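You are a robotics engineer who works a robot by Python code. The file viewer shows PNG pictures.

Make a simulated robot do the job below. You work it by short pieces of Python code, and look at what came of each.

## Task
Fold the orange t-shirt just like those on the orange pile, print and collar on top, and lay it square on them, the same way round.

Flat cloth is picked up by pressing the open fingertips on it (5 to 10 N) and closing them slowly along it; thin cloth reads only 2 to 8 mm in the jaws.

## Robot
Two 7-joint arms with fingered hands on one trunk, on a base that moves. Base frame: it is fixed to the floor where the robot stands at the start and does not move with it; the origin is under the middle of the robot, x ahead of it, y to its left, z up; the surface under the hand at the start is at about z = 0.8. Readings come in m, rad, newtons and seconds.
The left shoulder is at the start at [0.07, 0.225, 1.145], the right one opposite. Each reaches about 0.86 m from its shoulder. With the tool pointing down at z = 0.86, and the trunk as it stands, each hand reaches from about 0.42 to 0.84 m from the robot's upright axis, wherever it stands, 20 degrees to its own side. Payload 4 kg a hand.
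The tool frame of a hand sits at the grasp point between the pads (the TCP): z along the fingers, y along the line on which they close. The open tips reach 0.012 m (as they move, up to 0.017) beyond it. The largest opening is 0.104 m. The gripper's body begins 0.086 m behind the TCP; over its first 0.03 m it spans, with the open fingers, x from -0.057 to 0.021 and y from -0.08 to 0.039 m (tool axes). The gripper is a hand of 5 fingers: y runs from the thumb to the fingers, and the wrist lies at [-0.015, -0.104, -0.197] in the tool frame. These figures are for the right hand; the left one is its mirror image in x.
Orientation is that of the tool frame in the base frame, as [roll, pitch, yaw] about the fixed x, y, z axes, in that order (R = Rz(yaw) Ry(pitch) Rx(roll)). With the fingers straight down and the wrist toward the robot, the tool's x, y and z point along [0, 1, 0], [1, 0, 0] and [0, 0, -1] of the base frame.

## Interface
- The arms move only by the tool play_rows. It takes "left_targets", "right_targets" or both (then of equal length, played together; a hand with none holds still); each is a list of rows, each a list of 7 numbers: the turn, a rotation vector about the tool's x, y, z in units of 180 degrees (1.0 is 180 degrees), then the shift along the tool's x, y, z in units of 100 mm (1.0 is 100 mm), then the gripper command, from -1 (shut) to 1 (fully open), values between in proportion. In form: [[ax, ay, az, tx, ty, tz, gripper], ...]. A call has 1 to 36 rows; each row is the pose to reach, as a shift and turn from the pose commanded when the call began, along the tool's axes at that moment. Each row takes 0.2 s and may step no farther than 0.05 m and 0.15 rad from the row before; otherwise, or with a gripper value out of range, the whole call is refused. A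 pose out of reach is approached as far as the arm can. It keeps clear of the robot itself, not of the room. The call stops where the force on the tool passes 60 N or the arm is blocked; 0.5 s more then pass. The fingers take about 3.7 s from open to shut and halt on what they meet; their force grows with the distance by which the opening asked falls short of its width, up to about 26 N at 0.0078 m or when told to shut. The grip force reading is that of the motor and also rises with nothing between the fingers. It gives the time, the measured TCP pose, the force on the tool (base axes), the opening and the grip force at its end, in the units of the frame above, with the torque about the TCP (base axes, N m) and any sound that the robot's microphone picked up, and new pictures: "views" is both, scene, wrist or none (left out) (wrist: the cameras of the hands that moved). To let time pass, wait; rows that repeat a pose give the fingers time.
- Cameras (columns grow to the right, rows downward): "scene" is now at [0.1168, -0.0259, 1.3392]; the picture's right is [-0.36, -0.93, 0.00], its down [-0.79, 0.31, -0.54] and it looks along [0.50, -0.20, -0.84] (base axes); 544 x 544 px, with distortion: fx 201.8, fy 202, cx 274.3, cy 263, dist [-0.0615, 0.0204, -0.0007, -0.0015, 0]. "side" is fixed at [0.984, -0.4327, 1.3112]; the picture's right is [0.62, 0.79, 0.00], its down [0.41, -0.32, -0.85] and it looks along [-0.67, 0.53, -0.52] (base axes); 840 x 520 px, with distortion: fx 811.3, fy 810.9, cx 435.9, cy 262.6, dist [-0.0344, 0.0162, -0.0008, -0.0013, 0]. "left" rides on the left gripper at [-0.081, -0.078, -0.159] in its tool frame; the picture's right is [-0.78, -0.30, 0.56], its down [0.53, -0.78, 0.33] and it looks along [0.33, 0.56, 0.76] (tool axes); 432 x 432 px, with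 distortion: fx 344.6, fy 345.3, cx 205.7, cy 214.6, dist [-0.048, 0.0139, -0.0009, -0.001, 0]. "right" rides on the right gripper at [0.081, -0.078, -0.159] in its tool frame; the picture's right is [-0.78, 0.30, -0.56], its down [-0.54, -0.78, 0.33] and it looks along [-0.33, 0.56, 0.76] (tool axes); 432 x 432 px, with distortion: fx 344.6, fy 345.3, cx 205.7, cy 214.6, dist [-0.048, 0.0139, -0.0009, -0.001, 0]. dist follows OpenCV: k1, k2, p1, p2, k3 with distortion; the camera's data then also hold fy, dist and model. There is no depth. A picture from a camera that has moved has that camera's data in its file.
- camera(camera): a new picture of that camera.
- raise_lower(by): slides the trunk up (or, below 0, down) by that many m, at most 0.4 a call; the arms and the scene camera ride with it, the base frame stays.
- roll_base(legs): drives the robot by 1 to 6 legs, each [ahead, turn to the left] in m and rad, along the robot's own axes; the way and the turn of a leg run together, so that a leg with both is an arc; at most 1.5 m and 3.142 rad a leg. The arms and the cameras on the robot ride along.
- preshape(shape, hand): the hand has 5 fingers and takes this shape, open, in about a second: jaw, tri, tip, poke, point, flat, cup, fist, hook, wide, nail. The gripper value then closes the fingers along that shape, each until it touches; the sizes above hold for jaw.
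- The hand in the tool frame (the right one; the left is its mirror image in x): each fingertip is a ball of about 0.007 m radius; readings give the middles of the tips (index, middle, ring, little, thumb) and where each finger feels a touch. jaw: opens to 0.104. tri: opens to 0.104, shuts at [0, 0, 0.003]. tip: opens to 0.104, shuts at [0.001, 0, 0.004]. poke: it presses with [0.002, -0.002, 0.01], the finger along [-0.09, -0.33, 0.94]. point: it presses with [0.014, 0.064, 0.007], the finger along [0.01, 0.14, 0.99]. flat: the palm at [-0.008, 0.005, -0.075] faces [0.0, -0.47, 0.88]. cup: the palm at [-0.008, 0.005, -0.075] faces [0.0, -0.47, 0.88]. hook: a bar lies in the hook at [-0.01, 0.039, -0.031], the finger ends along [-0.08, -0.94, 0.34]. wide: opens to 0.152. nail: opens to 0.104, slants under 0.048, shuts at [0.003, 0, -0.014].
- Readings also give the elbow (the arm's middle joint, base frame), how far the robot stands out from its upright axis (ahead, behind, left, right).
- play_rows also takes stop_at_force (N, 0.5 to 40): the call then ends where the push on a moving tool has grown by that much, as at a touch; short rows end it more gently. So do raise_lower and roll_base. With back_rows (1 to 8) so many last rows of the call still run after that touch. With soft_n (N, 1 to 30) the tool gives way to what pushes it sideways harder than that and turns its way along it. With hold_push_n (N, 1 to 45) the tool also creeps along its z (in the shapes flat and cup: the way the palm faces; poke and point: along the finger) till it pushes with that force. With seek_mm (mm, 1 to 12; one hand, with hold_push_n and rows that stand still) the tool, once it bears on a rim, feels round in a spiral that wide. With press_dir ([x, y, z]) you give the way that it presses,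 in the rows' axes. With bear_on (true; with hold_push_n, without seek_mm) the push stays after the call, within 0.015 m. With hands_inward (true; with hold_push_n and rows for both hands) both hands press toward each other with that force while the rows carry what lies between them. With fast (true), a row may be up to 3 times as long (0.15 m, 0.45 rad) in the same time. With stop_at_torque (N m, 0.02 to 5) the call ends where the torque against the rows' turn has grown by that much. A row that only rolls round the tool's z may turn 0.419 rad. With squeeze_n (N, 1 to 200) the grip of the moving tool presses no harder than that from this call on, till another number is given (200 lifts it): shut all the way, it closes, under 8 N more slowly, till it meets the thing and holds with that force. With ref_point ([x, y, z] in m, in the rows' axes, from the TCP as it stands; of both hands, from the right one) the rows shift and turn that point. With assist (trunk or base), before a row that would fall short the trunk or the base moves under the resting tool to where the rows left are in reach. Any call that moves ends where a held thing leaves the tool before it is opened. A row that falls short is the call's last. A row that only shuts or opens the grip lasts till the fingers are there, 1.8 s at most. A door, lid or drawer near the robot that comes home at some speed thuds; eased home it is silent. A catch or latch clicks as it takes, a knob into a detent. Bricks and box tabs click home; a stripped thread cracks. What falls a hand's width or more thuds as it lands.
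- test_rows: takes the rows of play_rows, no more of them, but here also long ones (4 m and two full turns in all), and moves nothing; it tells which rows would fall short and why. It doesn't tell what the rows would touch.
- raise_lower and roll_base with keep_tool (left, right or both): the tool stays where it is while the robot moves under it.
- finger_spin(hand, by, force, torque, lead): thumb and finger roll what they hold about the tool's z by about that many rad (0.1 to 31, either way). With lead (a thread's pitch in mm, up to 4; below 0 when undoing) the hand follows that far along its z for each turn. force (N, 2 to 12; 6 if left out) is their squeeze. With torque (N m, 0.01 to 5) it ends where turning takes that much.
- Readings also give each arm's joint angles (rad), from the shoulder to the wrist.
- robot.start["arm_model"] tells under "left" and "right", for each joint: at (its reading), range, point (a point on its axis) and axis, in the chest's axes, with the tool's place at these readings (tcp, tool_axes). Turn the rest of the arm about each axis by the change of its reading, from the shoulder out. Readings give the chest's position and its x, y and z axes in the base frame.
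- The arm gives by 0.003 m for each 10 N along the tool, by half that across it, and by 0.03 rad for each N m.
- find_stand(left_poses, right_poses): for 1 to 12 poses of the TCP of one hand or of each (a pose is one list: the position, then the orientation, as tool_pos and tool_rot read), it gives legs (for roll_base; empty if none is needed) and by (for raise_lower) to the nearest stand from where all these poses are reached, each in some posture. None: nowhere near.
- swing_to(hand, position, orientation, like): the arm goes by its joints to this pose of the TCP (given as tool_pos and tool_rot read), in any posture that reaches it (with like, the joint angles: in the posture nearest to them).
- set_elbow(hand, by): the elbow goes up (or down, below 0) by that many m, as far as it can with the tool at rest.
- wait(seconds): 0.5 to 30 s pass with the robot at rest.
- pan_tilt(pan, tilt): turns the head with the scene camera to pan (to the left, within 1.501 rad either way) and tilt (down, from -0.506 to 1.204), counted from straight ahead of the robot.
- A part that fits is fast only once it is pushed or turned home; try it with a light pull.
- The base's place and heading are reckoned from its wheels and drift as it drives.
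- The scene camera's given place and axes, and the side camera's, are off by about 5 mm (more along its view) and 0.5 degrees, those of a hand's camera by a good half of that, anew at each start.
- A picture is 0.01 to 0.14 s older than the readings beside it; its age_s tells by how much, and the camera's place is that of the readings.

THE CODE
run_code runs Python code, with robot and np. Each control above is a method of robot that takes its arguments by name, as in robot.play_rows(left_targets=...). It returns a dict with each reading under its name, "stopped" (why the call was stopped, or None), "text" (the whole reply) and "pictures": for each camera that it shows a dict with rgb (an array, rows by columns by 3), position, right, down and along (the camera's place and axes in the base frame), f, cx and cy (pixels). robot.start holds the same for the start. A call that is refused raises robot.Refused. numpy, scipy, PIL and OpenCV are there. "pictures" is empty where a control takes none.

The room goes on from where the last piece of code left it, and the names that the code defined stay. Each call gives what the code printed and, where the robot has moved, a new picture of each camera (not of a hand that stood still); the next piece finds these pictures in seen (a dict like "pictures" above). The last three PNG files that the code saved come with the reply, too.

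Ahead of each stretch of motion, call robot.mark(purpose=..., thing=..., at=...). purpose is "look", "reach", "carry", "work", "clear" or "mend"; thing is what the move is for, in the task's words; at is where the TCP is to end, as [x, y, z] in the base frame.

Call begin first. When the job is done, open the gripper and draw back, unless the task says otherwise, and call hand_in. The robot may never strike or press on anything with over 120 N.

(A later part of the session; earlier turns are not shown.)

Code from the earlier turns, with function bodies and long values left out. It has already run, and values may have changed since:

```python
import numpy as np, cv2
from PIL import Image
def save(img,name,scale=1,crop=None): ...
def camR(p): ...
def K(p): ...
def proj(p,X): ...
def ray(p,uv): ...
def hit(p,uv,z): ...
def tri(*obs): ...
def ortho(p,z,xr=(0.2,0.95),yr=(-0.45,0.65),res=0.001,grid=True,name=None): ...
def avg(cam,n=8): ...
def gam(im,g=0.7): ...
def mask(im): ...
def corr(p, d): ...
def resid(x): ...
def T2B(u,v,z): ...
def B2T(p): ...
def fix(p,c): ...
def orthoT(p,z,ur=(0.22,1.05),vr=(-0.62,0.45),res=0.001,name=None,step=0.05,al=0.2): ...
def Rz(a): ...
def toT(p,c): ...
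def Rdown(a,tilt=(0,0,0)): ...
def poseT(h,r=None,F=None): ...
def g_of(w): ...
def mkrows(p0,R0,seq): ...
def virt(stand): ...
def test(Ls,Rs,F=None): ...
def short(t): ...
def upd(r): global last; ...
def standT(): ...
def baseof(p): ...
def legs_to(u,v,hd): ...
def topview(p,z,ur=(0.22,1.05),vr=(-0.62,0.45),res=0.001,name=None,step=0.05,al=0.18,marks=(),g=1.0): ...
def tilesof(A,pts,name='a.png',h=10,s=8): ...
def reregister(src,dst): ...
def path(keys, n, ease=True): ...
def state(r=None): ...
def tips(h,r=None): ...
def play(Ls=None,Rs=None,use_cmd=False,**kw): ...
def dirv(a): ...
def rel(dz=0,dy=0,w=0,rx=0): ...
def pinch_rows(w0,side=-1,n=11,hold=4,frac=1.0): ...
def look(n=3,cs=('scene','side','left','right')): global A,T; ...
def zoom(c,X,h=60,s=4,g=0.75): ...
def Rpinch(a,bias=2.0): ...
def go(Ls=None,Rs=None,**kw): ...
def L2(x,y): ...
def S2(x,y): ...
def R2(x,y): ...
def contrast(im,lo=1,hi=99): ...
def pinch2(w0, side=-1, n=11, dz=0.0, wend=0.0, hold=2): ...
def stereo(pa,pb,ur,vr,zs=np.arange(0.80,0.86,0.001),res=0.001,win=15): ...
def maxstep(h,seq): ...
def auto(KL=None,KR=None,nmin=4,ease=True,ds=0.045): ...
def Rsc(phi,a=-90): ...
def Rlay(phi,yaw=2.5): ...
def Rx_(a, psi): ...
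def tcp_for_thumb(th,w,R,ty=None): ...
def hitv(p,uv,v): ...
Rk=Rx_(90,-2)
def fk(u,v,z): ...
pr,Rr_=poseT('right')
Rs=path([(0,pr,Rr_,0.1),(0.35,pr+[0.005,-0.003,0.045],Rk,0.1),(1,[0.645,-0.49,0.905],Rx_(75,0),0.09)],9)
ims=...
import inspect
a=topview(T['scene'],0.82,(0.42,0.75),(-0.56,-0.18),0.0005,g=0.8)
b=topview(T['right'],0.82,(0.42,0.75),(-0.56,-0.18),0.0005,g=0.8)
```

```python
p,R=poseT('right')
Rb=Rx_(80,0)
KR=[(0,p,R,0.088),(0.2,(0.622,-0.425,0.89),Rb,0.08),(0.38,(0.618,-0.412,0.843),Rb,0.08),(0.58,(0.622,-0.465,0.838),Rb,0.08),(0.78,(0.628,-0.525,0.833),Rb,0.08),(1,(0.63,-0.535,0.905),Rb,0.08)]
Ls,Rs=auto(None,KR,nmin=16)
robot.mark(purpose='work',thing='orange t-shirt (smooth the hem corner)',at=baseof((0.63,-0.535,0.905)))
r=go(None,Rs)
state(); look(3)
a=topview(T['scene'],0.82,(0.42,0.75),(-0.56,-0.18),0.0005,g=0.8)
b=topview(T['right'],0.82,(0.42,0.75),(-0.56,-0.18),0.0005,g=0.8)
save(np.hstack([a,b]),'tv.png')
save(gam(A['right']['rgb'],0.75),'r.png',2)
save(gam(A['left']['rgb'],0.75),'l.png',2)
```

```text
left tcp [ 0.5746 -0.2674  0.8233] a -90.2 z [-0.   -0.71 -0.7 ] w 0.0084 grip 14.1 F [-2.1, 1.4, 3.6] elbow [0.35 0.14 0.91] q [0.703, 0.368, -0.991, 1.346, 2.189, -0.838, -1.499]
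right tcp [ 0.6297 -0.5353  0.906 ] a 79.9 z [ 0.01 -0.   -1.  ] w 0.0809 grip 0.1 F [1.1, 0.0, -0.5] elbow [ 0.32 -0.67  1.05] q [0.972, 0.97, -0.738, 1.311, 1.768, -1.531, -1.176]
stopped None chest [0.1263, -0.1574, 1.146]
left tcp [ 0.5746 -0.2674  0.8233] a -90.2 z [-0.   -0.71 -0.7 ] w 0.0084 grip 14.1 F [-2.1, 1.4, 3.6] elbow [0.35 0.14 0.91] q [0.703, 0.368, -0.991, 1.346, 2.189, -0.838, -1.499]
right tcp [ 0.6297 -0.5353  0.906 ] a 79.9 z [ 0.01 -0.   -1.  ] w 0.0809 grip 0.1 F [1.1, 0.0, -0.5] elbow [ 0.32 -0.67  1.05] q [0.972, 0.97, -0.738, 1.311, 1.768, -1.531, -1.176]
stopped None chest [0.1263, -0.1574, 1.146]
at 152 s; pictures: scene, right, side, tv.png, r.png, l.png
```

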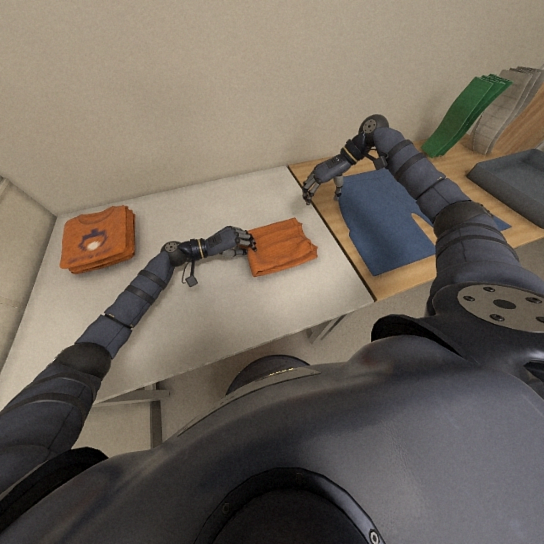

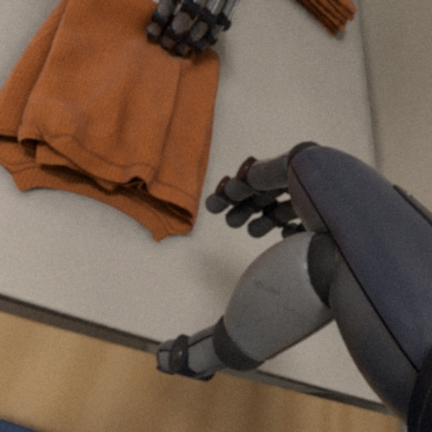

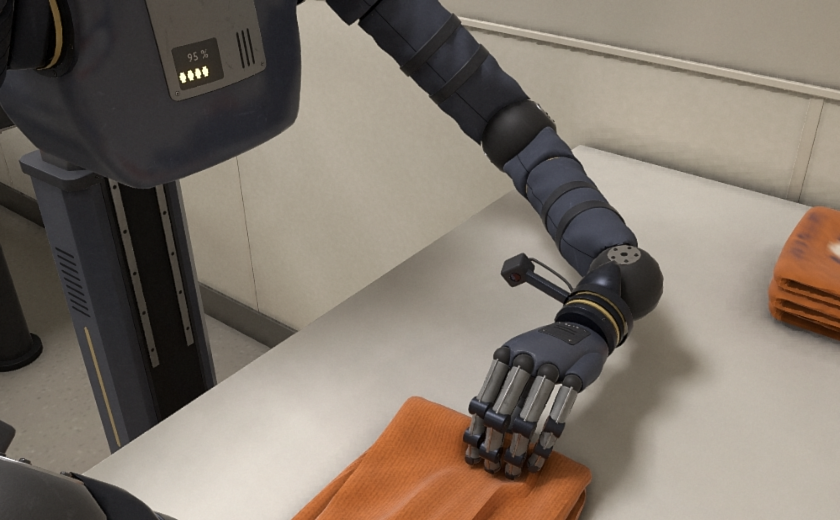

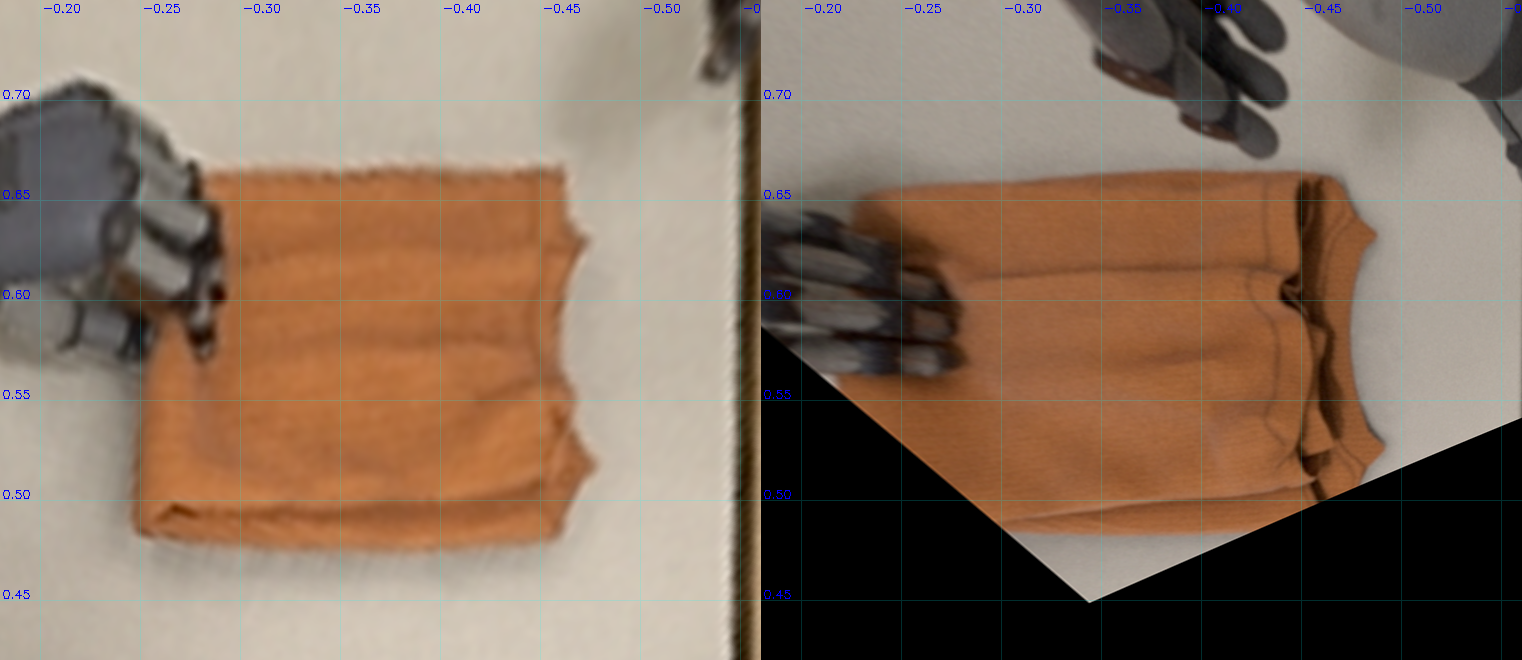

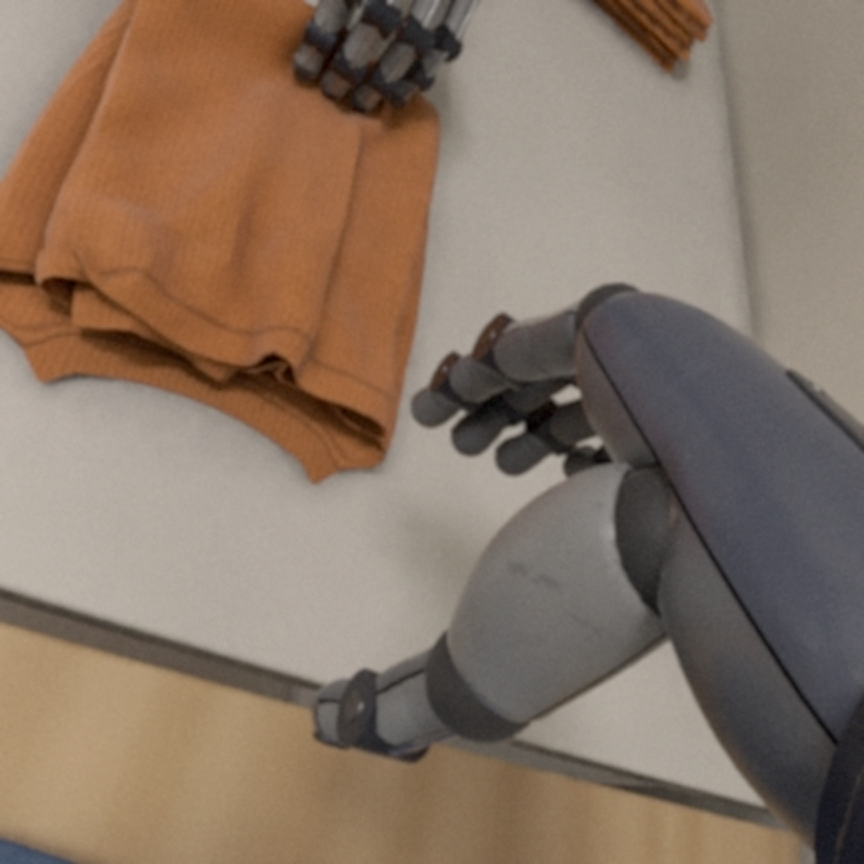

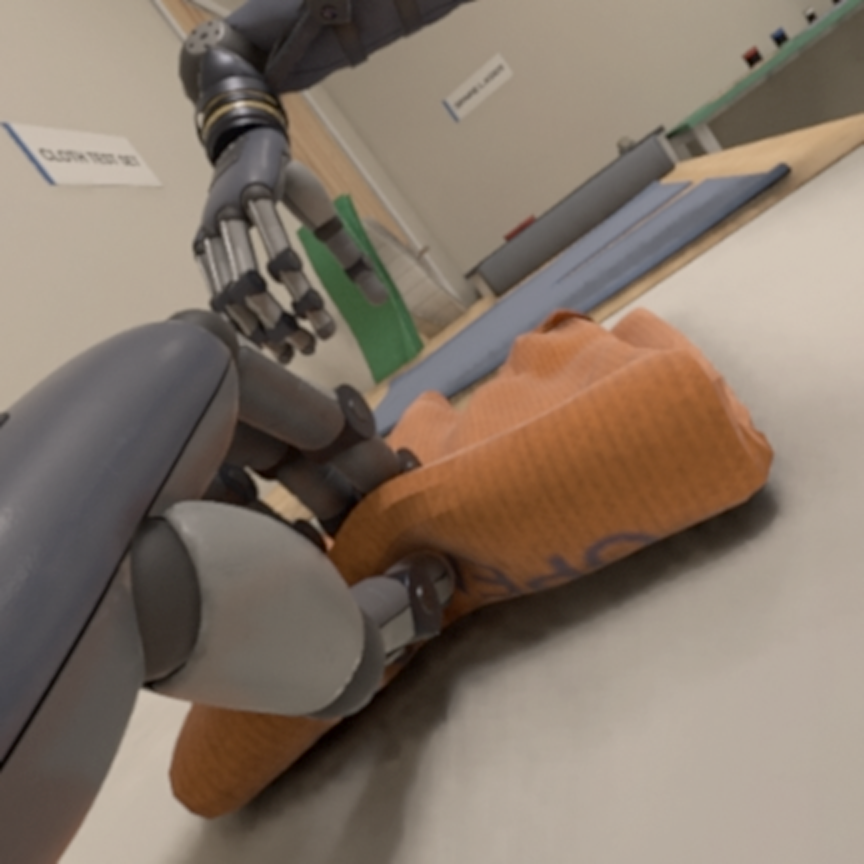

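```python
p,R=poseT('left')
KL=[(0,p,R,0),(1,(0.575,-0.275,0.90),Rx_(-90,20),0)]
Ls,Rs=auto(KL,None,nmin=6)
robot.mark(purpose='carry',thing='folded orange t-shirt',at=baseof((0.575,-0.275,1.08)))
r=go(Ls,None)
look(2)
save(A['scene']['rgb'],'sc.png',4,(170,160,370,320))
save(gam(A['right']['rgb'],0.75),'r.png',2)
save(gam(A['left']['rgb'],0.75),'l.png',2)
```

```text
left tcp [ 0.5747 -0.2751  0.8993] a -90.2 z [ 0.   -0.34 -0.94] w 0.0065 grip 13.9 F [-1.4, 0.7, 0.8] elbow [0.43 0.16 1.04] q [1.216, 0.419, -1.375, 1.571, 1.824, -0.761, -0.71]
right tcp [ 0.6297 -0.5353  0.9054] a 79.9 z [ 0.01 -0.   -1.  ] w 0.0809 grip 0.1 F [0.6, 0.3, -0.3] elbow [ 0.32 -0.67  1.05] q [0.984, 0.977, -0.763, 1.309, 1.782, -1.52, -1.178]
stopped None chest [0.1264, -0.1575, 1.146]
at 154 s; pictures: scene, left, side, sc.png, r.png, l.png
```

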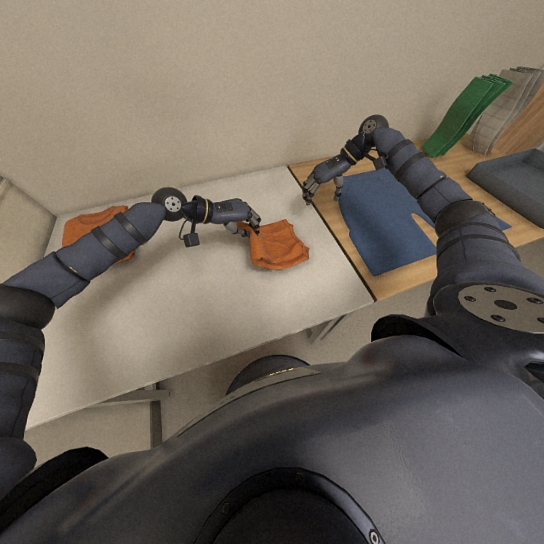

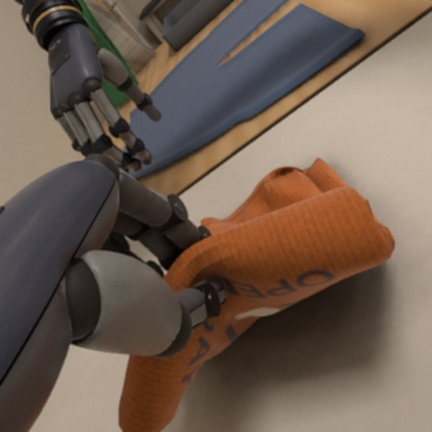

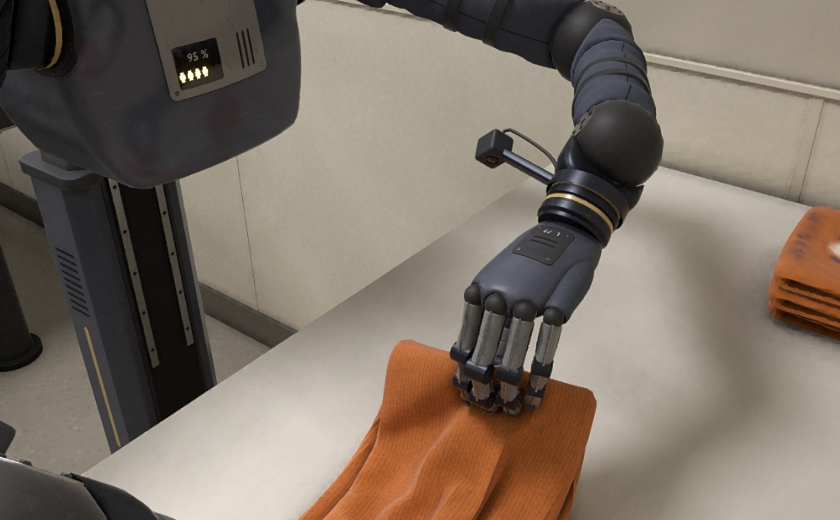

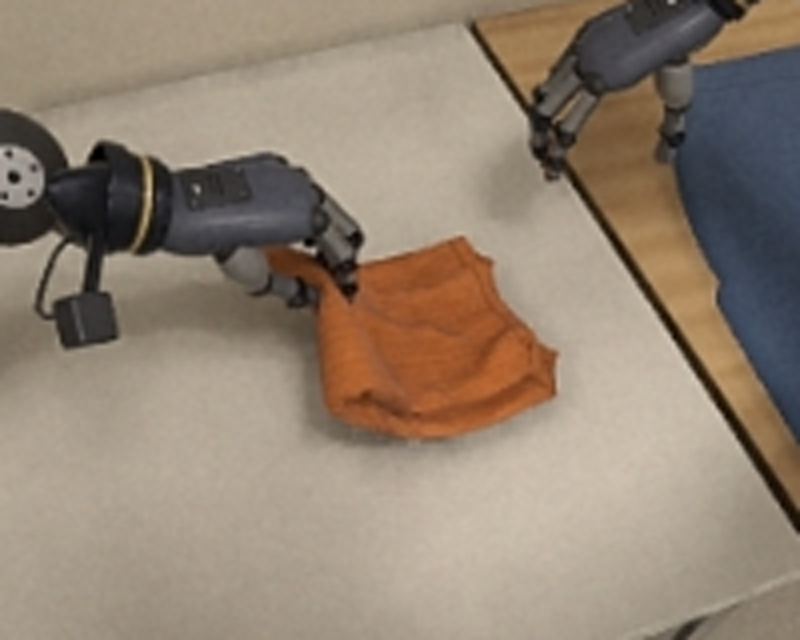

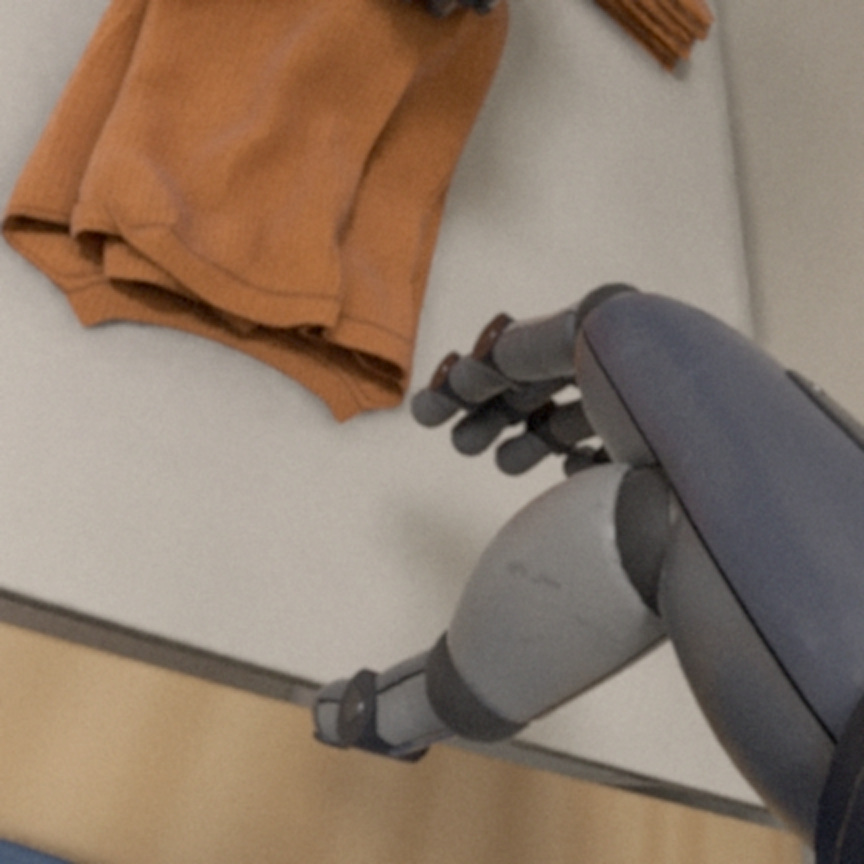

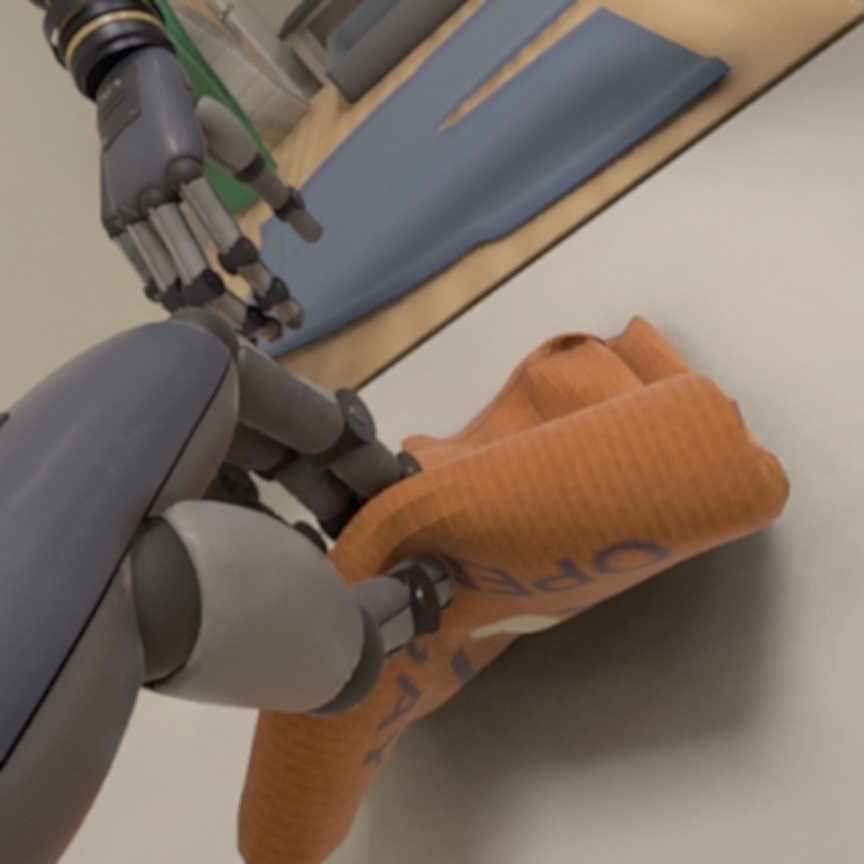

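```python
r=upd(robot.raise_lower(by=0.18))
state()
look(2)
save(A['scene']['rgb'],'sc.png',4,(170,160,370,320))
save(gam(A['side']['rgb'],0.85),'s.png',1.3)
save(np.hstack([gam(A['left']['rgb'],0.75),gam(A['right']['rgb'],0.75)]),'l.png',1.7)
```

```text
left tcp [ 0.5753 -0.2753  1.0789] a -90.2 z [ 0.   -0.34 -0.94] w 0.0061 grip 14.3 F [0.5, 0.2, 1.8] elbow [0.43 0.16 1.22] q [1.22, 0.419, -1.381, 1.569, 1.831, -0.757, -0.716]
right tcp [ 0.6298 -0.5349  1.0841] a 79.9 z [ 0. -0. -1.] w 0.0809 grip 0.1 F [0.7, 0.5, 0.9] elbow [ 0.32 -0.67  1.23] q [0.983, 0.977, -0.763, 1.311, 1.782, -1.518, -1.178]
stopped None chest [0.1269, -0.1574, 1.3257]
at 158 s; pictures: scene, right, left, side, sc.png, s.png, l.png
```

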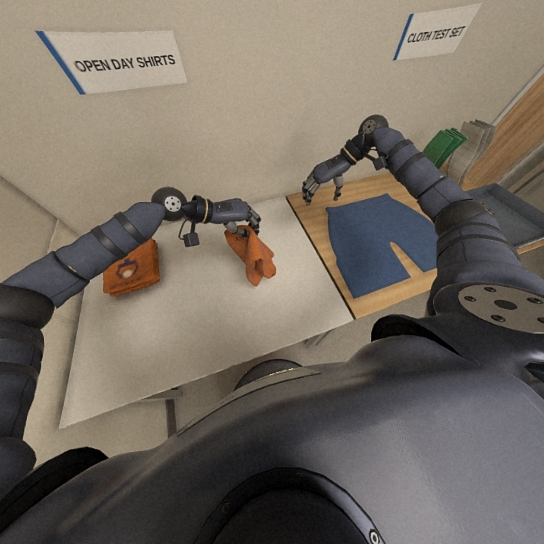

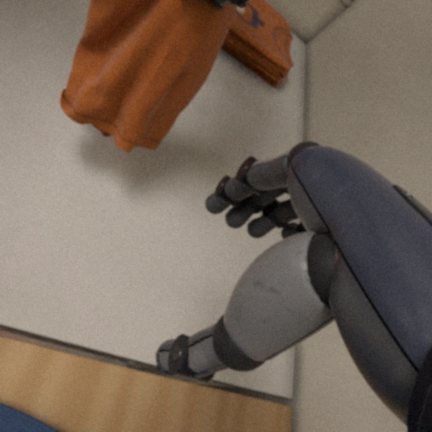

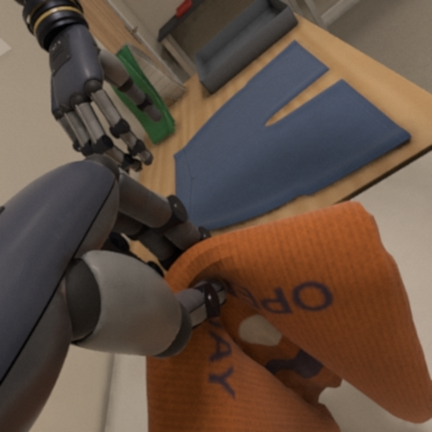

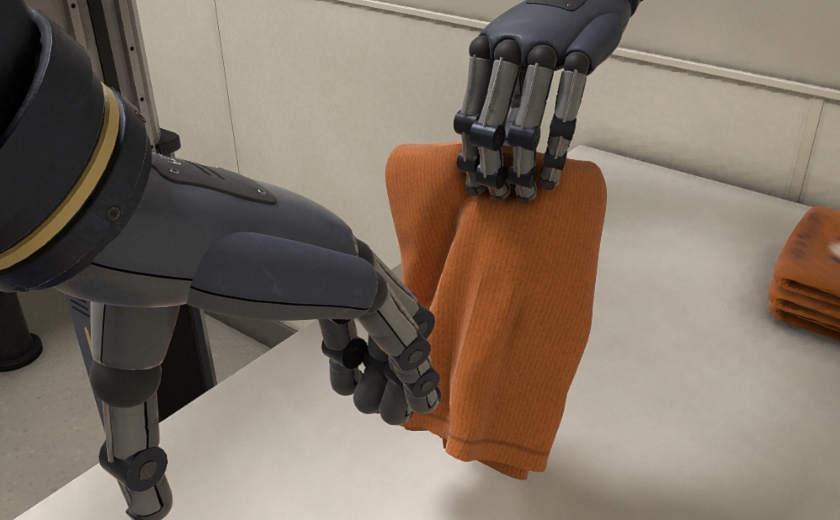

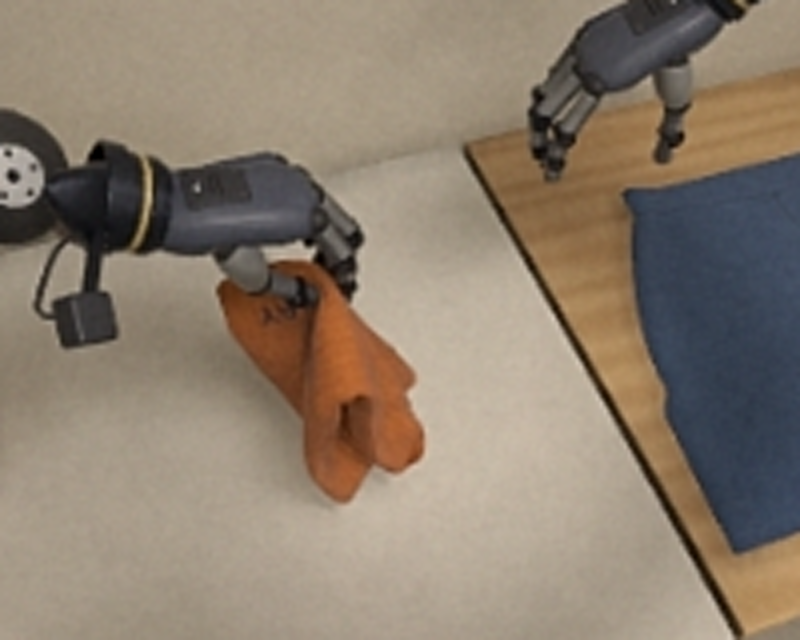

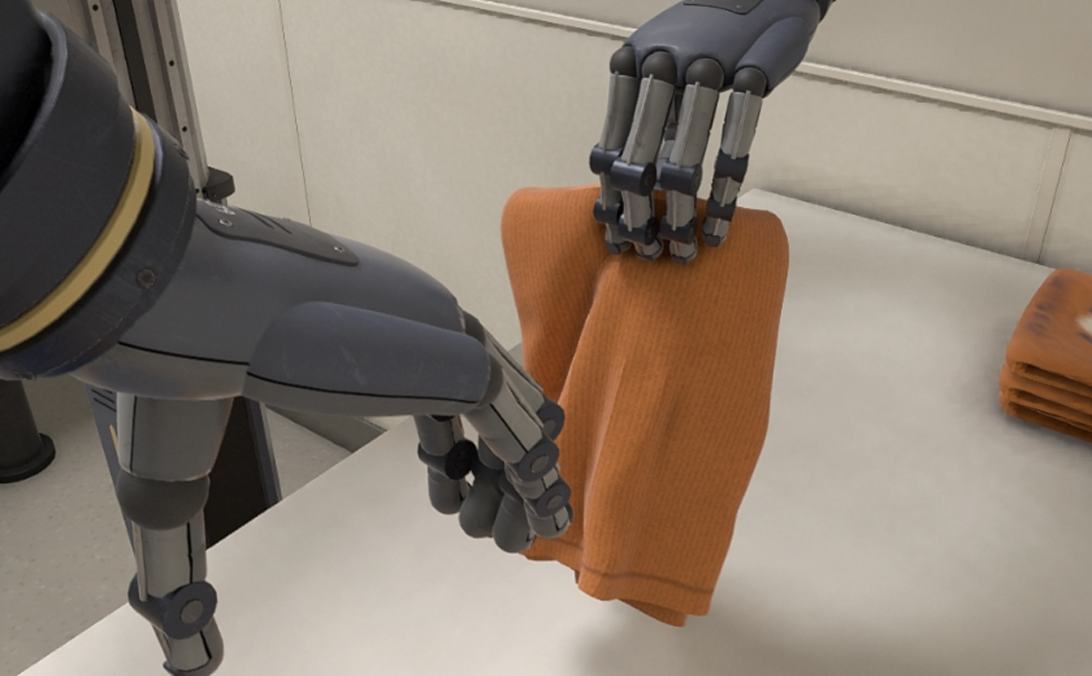

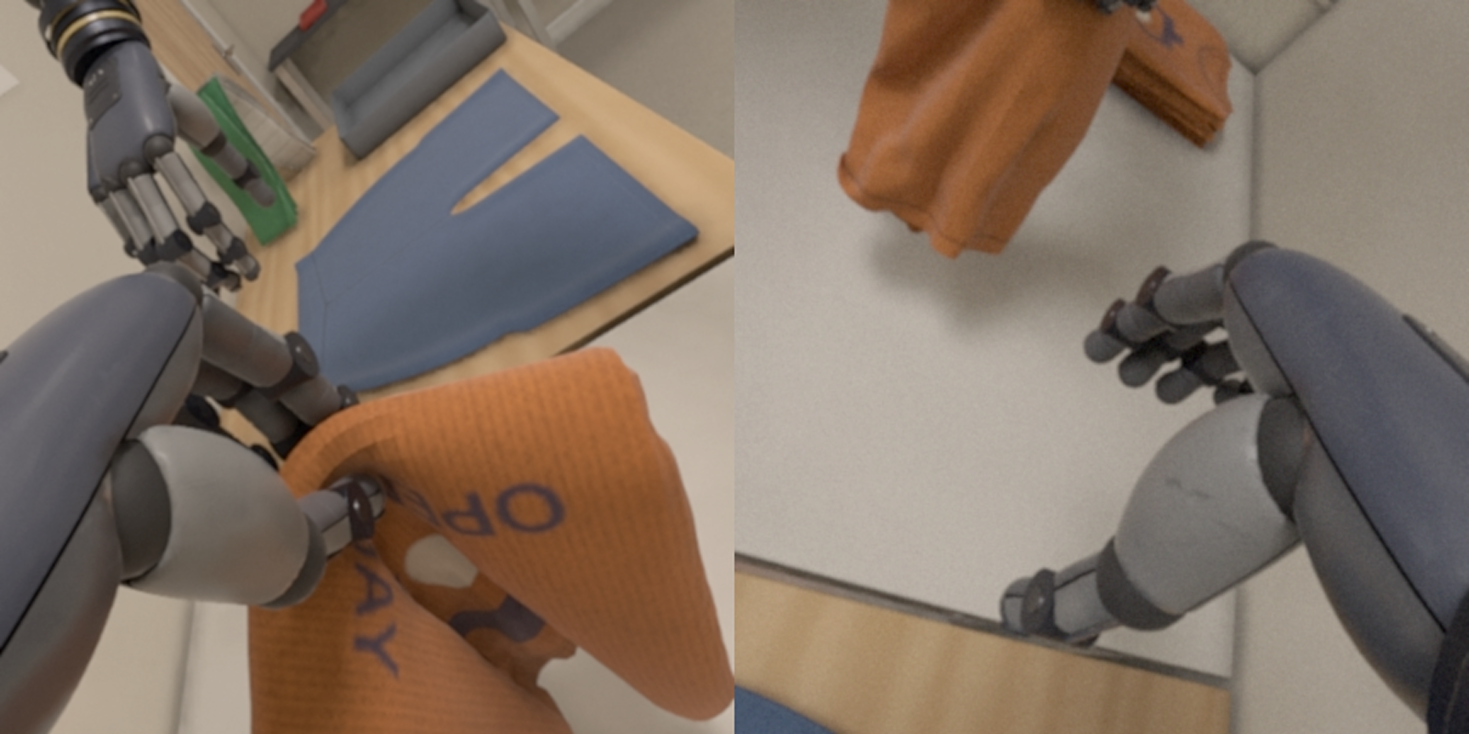

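```python
print(standT())
def tpose(pos,R,F=None):
    p,R0=poseT('left',F=None)
    return None
p,R=poseT('left')
for du in (0,0.06):
  st=standT()
  for psi in (-30,-45,-55,-65,-80):
    KL=[(0,p+np.array([du,0,0]),R,0),(0.3,(0.62+du,-0.15,1.10),Rx_(-110,-10),0),(0.65,(0.74,0.05,1.12),Rx_(-150,max(psi,-50)),0),(1,(0.89,0.2,1.11),Rx_(-177.5,psi),0)]
    KL=[(k[0],np.array(k[1])-np.array([du,0,0]),k[2],k[3]) for k in KL]
    Ls,_=auto(KL,None,nmin=20)
    print(du,psi,short(test(Ls,None))[:260])
```

```text
[ 0.07807991 -0.18540686  0.5707833 ]
0 -30 left hand would fall short: row 16, 17, 18, 19, 20, 21, 22 (row 16: the arm is stretched; short by 0.017 m and 0.035 rad; no clear posture reaches the last pose from here; it does with the base 0.2 m ahead and 0.0 to the left; with assist the robot looks for a
0 -45 left hand would fall short: row 21, 22, 23, 24, 25 (row 21: joint 7 at its end (1 is at the shoulder); short by 0.007 m and 0.017 rad; no clear posture reaches the last pose from here; it does with the base 0.2 m ahead and 0.0 to the left; with assist the robo
0 -55 left hand would fall short: row 25, 26, 27 (row 25: joint 7 at its end (1 is at the shoulder); short by 0.009 m and 0.017 rad; no clear posture reaches the last pose from here; it does with the base 0.1 m ahead and 0.0 to the left; it does with the tool turned
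0 -65 every row is in reach
0 -80 every row is in reach
0.06 -30 left hand would fall short: row 18, 19, 20, 21 (row 18: joint 7 at its end (1 is at the shoulder); short by 0.006 m and 0.017 rad; no clear posture reaches the last pose from here; it does with the base 0.1 m ahead and 0.0 to the left; it does with the tool tu
0.06 -45 left hand would fall short: row 25 (row 25: joint 7 at its end (1 is at the shoulder); short by 0.01 m and 0.017 rad; another posture of the arm reaches the last pose; with assist the robot looks for a place from which the rows are in reach)
0.06 -55 every row is in reach
0.06 -65 every row is in reach
0.06 -80 every row is in reach
at 158 s; pictures: scene, side
```

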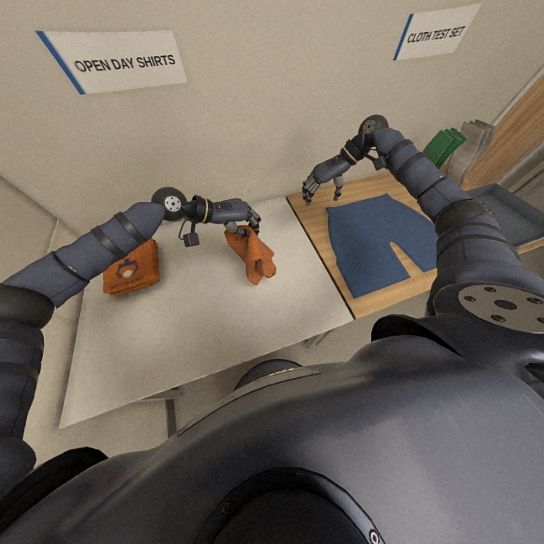

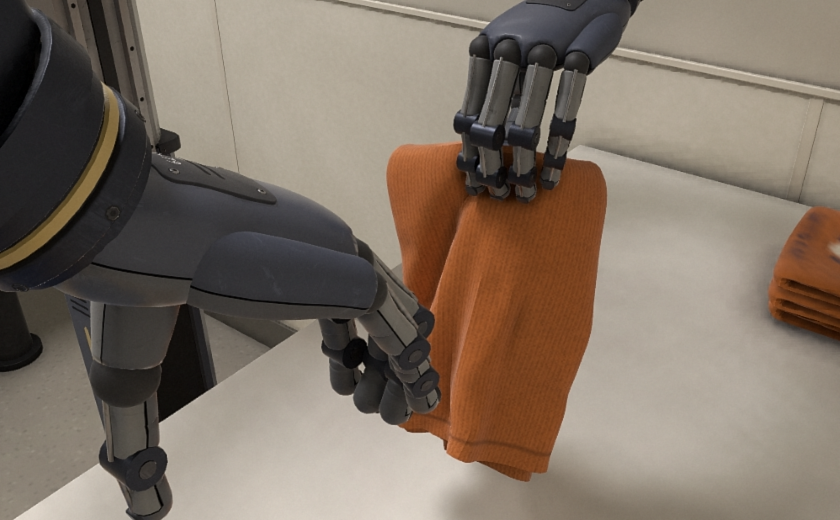

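```python
p,R=poseT('left')
KL=[(0,p,R,0),(0.3,(0.62,-0.16,1.115),Rx_(-110,-10),0),(0.65,(0.73,0.04,1.14),Rx_(-148,-45),0),(1,(0.85,0.2,1.14),Rx_(-177.5,-65),0)]
Ls,_=auto(KL,None,nmin=28)
robot.mark(purpose='carry',thing='folded orange t-shirt',at=baseof((0.85,0.2,1.14)))
r=go(Ls,None)
look(3)
save(gam(A['scene']['rgb'],0.85),'sc.png',5,(50,150,230,330))
save(np.hstack([gam(A['left']['rgb'],0.75),gam(A['right']['rgb'],0.75)]),'l.png',1.7)
```

```text
left tcp [0.8487 0.2015 1.1414] a -176.8 z [ 0.91  0.05 -0.42] w 0.0053 grip 14.0 F [-1.3, 1.5, -1.8] elbow [0.41 0.24 1.33] q [1.562, 0.686, -1.59, 0.941, 1.426, -1.079, -2.805]
right tcp [ 0.6301 -0.5347  1.0851] a 79.8 z [ 0. -0. -1.] w 0.0809 grip 0.0 F [0.5, 1.1, 0.8] elbow [ 0.32 -0.67  1.23] q [0.979, 0.976, -0.764, 1.307, 1.78, -1.515, -1.183]
stopped None chest [0.1266, -0.1571, 1.3294]
at 166 s; pictures: scene, left, side, sc.png, l.png
```

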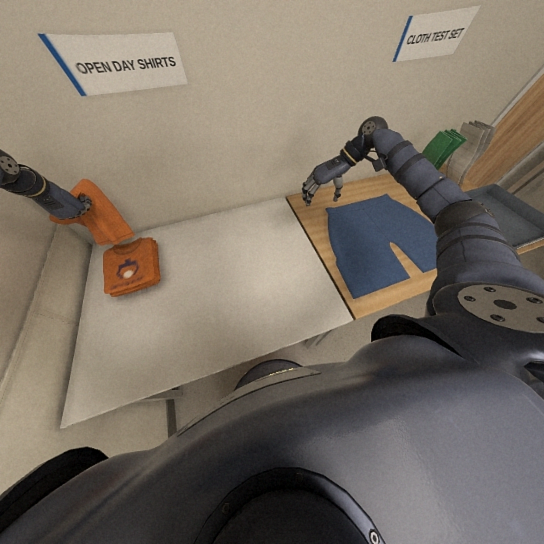

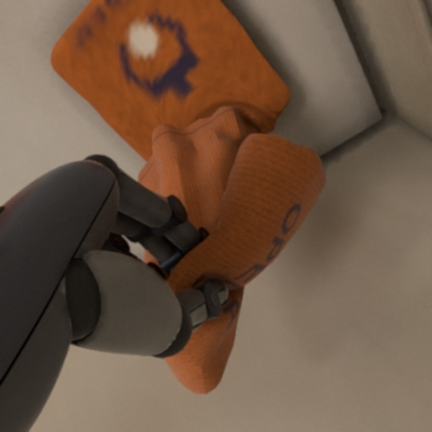

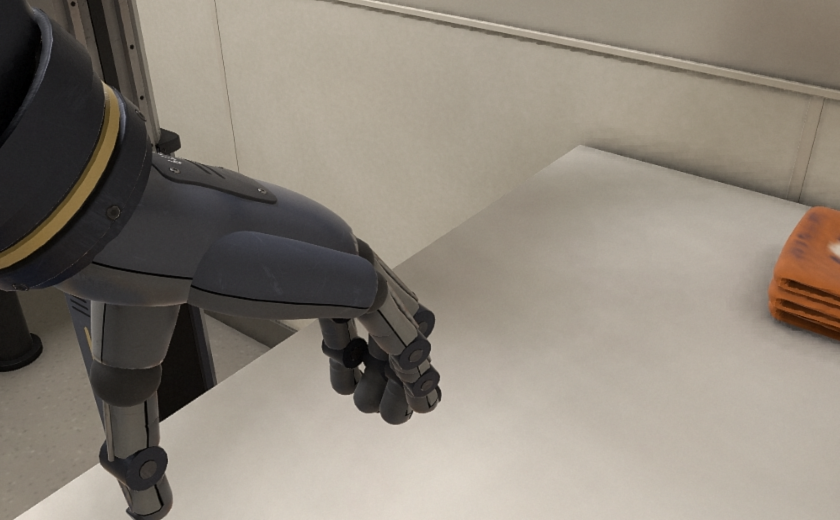

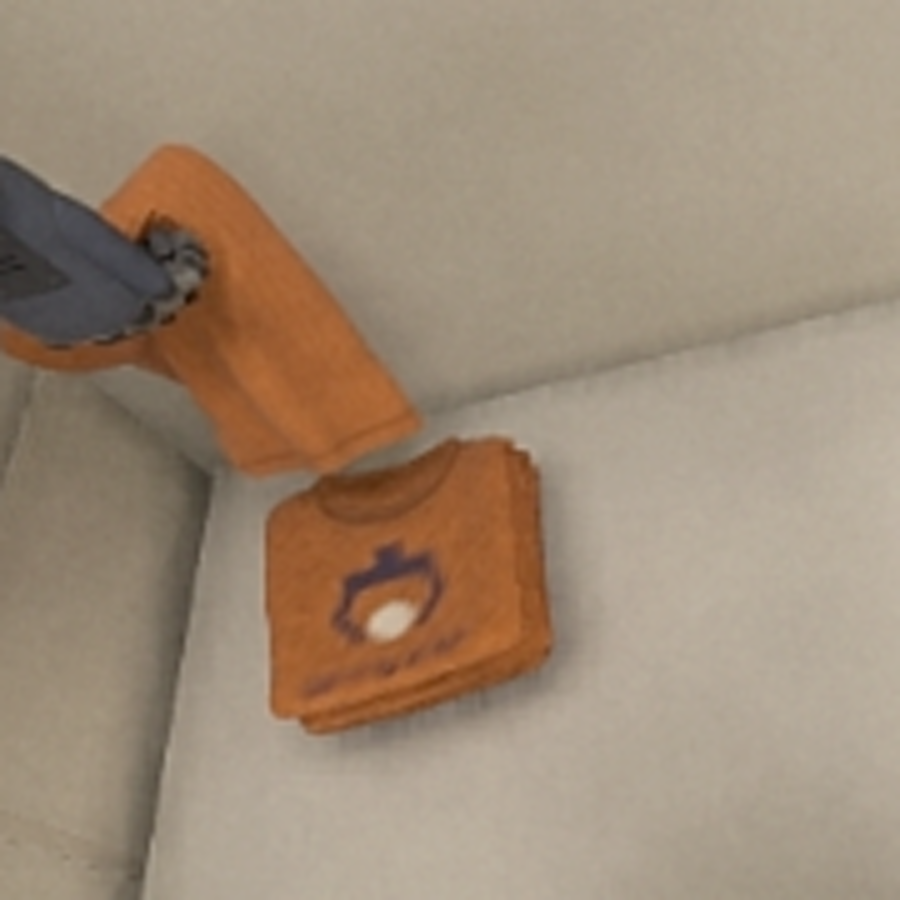

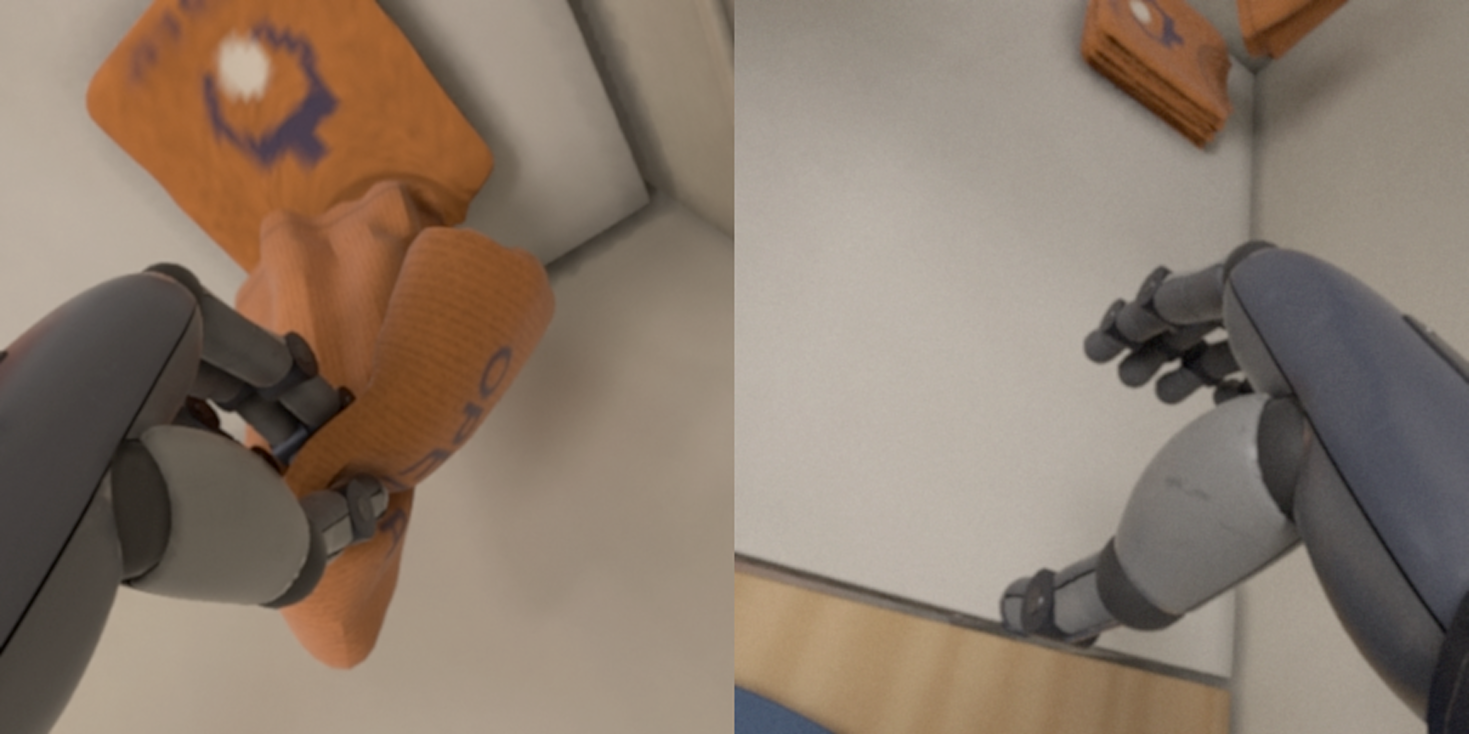

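```python
save(gam(A['right']['rgb'],0.7),'r.png',6,(190,0,370,100))
save(gam(A['scene']['rgb'],0.8),'sc.png',9,(45,170,165,270))
save(gam(A['left']['rgb'],0.7),'l.png',4,(110,70,340,280))
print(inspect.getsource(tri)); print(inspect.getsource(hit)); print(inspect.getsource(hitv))
for c in ('scene','left','right'): print(c,np.round(T[c]['position'],3))
print(tri(('scene',(134,235)),('right',(300.6,29.4))))
```

```text
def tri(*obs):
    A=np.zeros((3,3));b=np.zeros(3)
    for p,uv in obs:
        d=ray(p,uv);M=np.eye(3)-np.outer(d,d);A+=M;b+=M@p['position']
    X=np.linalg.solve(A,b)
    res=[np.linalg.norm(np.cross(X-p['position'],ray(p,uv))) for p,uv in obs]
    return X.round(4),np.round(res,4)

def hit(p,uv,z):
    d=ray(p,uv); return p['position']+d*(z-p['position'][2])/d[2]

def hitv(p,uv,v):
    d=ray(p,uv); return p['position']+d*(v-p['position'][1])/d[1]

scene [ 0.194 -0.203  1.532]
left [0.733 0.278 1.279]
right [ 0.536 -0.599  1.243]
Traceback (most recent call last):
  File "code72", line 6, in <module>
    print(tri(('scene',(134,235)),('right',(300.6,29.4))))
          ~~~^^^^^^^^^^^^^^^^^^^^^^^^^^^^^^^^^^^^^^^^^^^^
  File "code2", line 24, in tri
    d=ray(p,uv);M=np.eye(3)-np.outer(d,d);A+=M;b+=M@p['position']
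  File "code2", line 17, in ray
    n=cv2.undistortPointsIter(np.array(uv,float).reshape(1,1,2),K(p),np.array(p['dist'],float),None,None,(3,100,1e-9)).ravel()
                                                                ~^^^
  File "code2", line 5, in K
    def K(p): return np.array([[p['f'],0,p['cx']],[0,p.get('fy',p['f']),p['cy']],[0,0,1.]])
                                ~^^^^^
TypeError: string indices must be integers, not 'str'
at 166 s; pictures: r.png, sc.png, l.png
```

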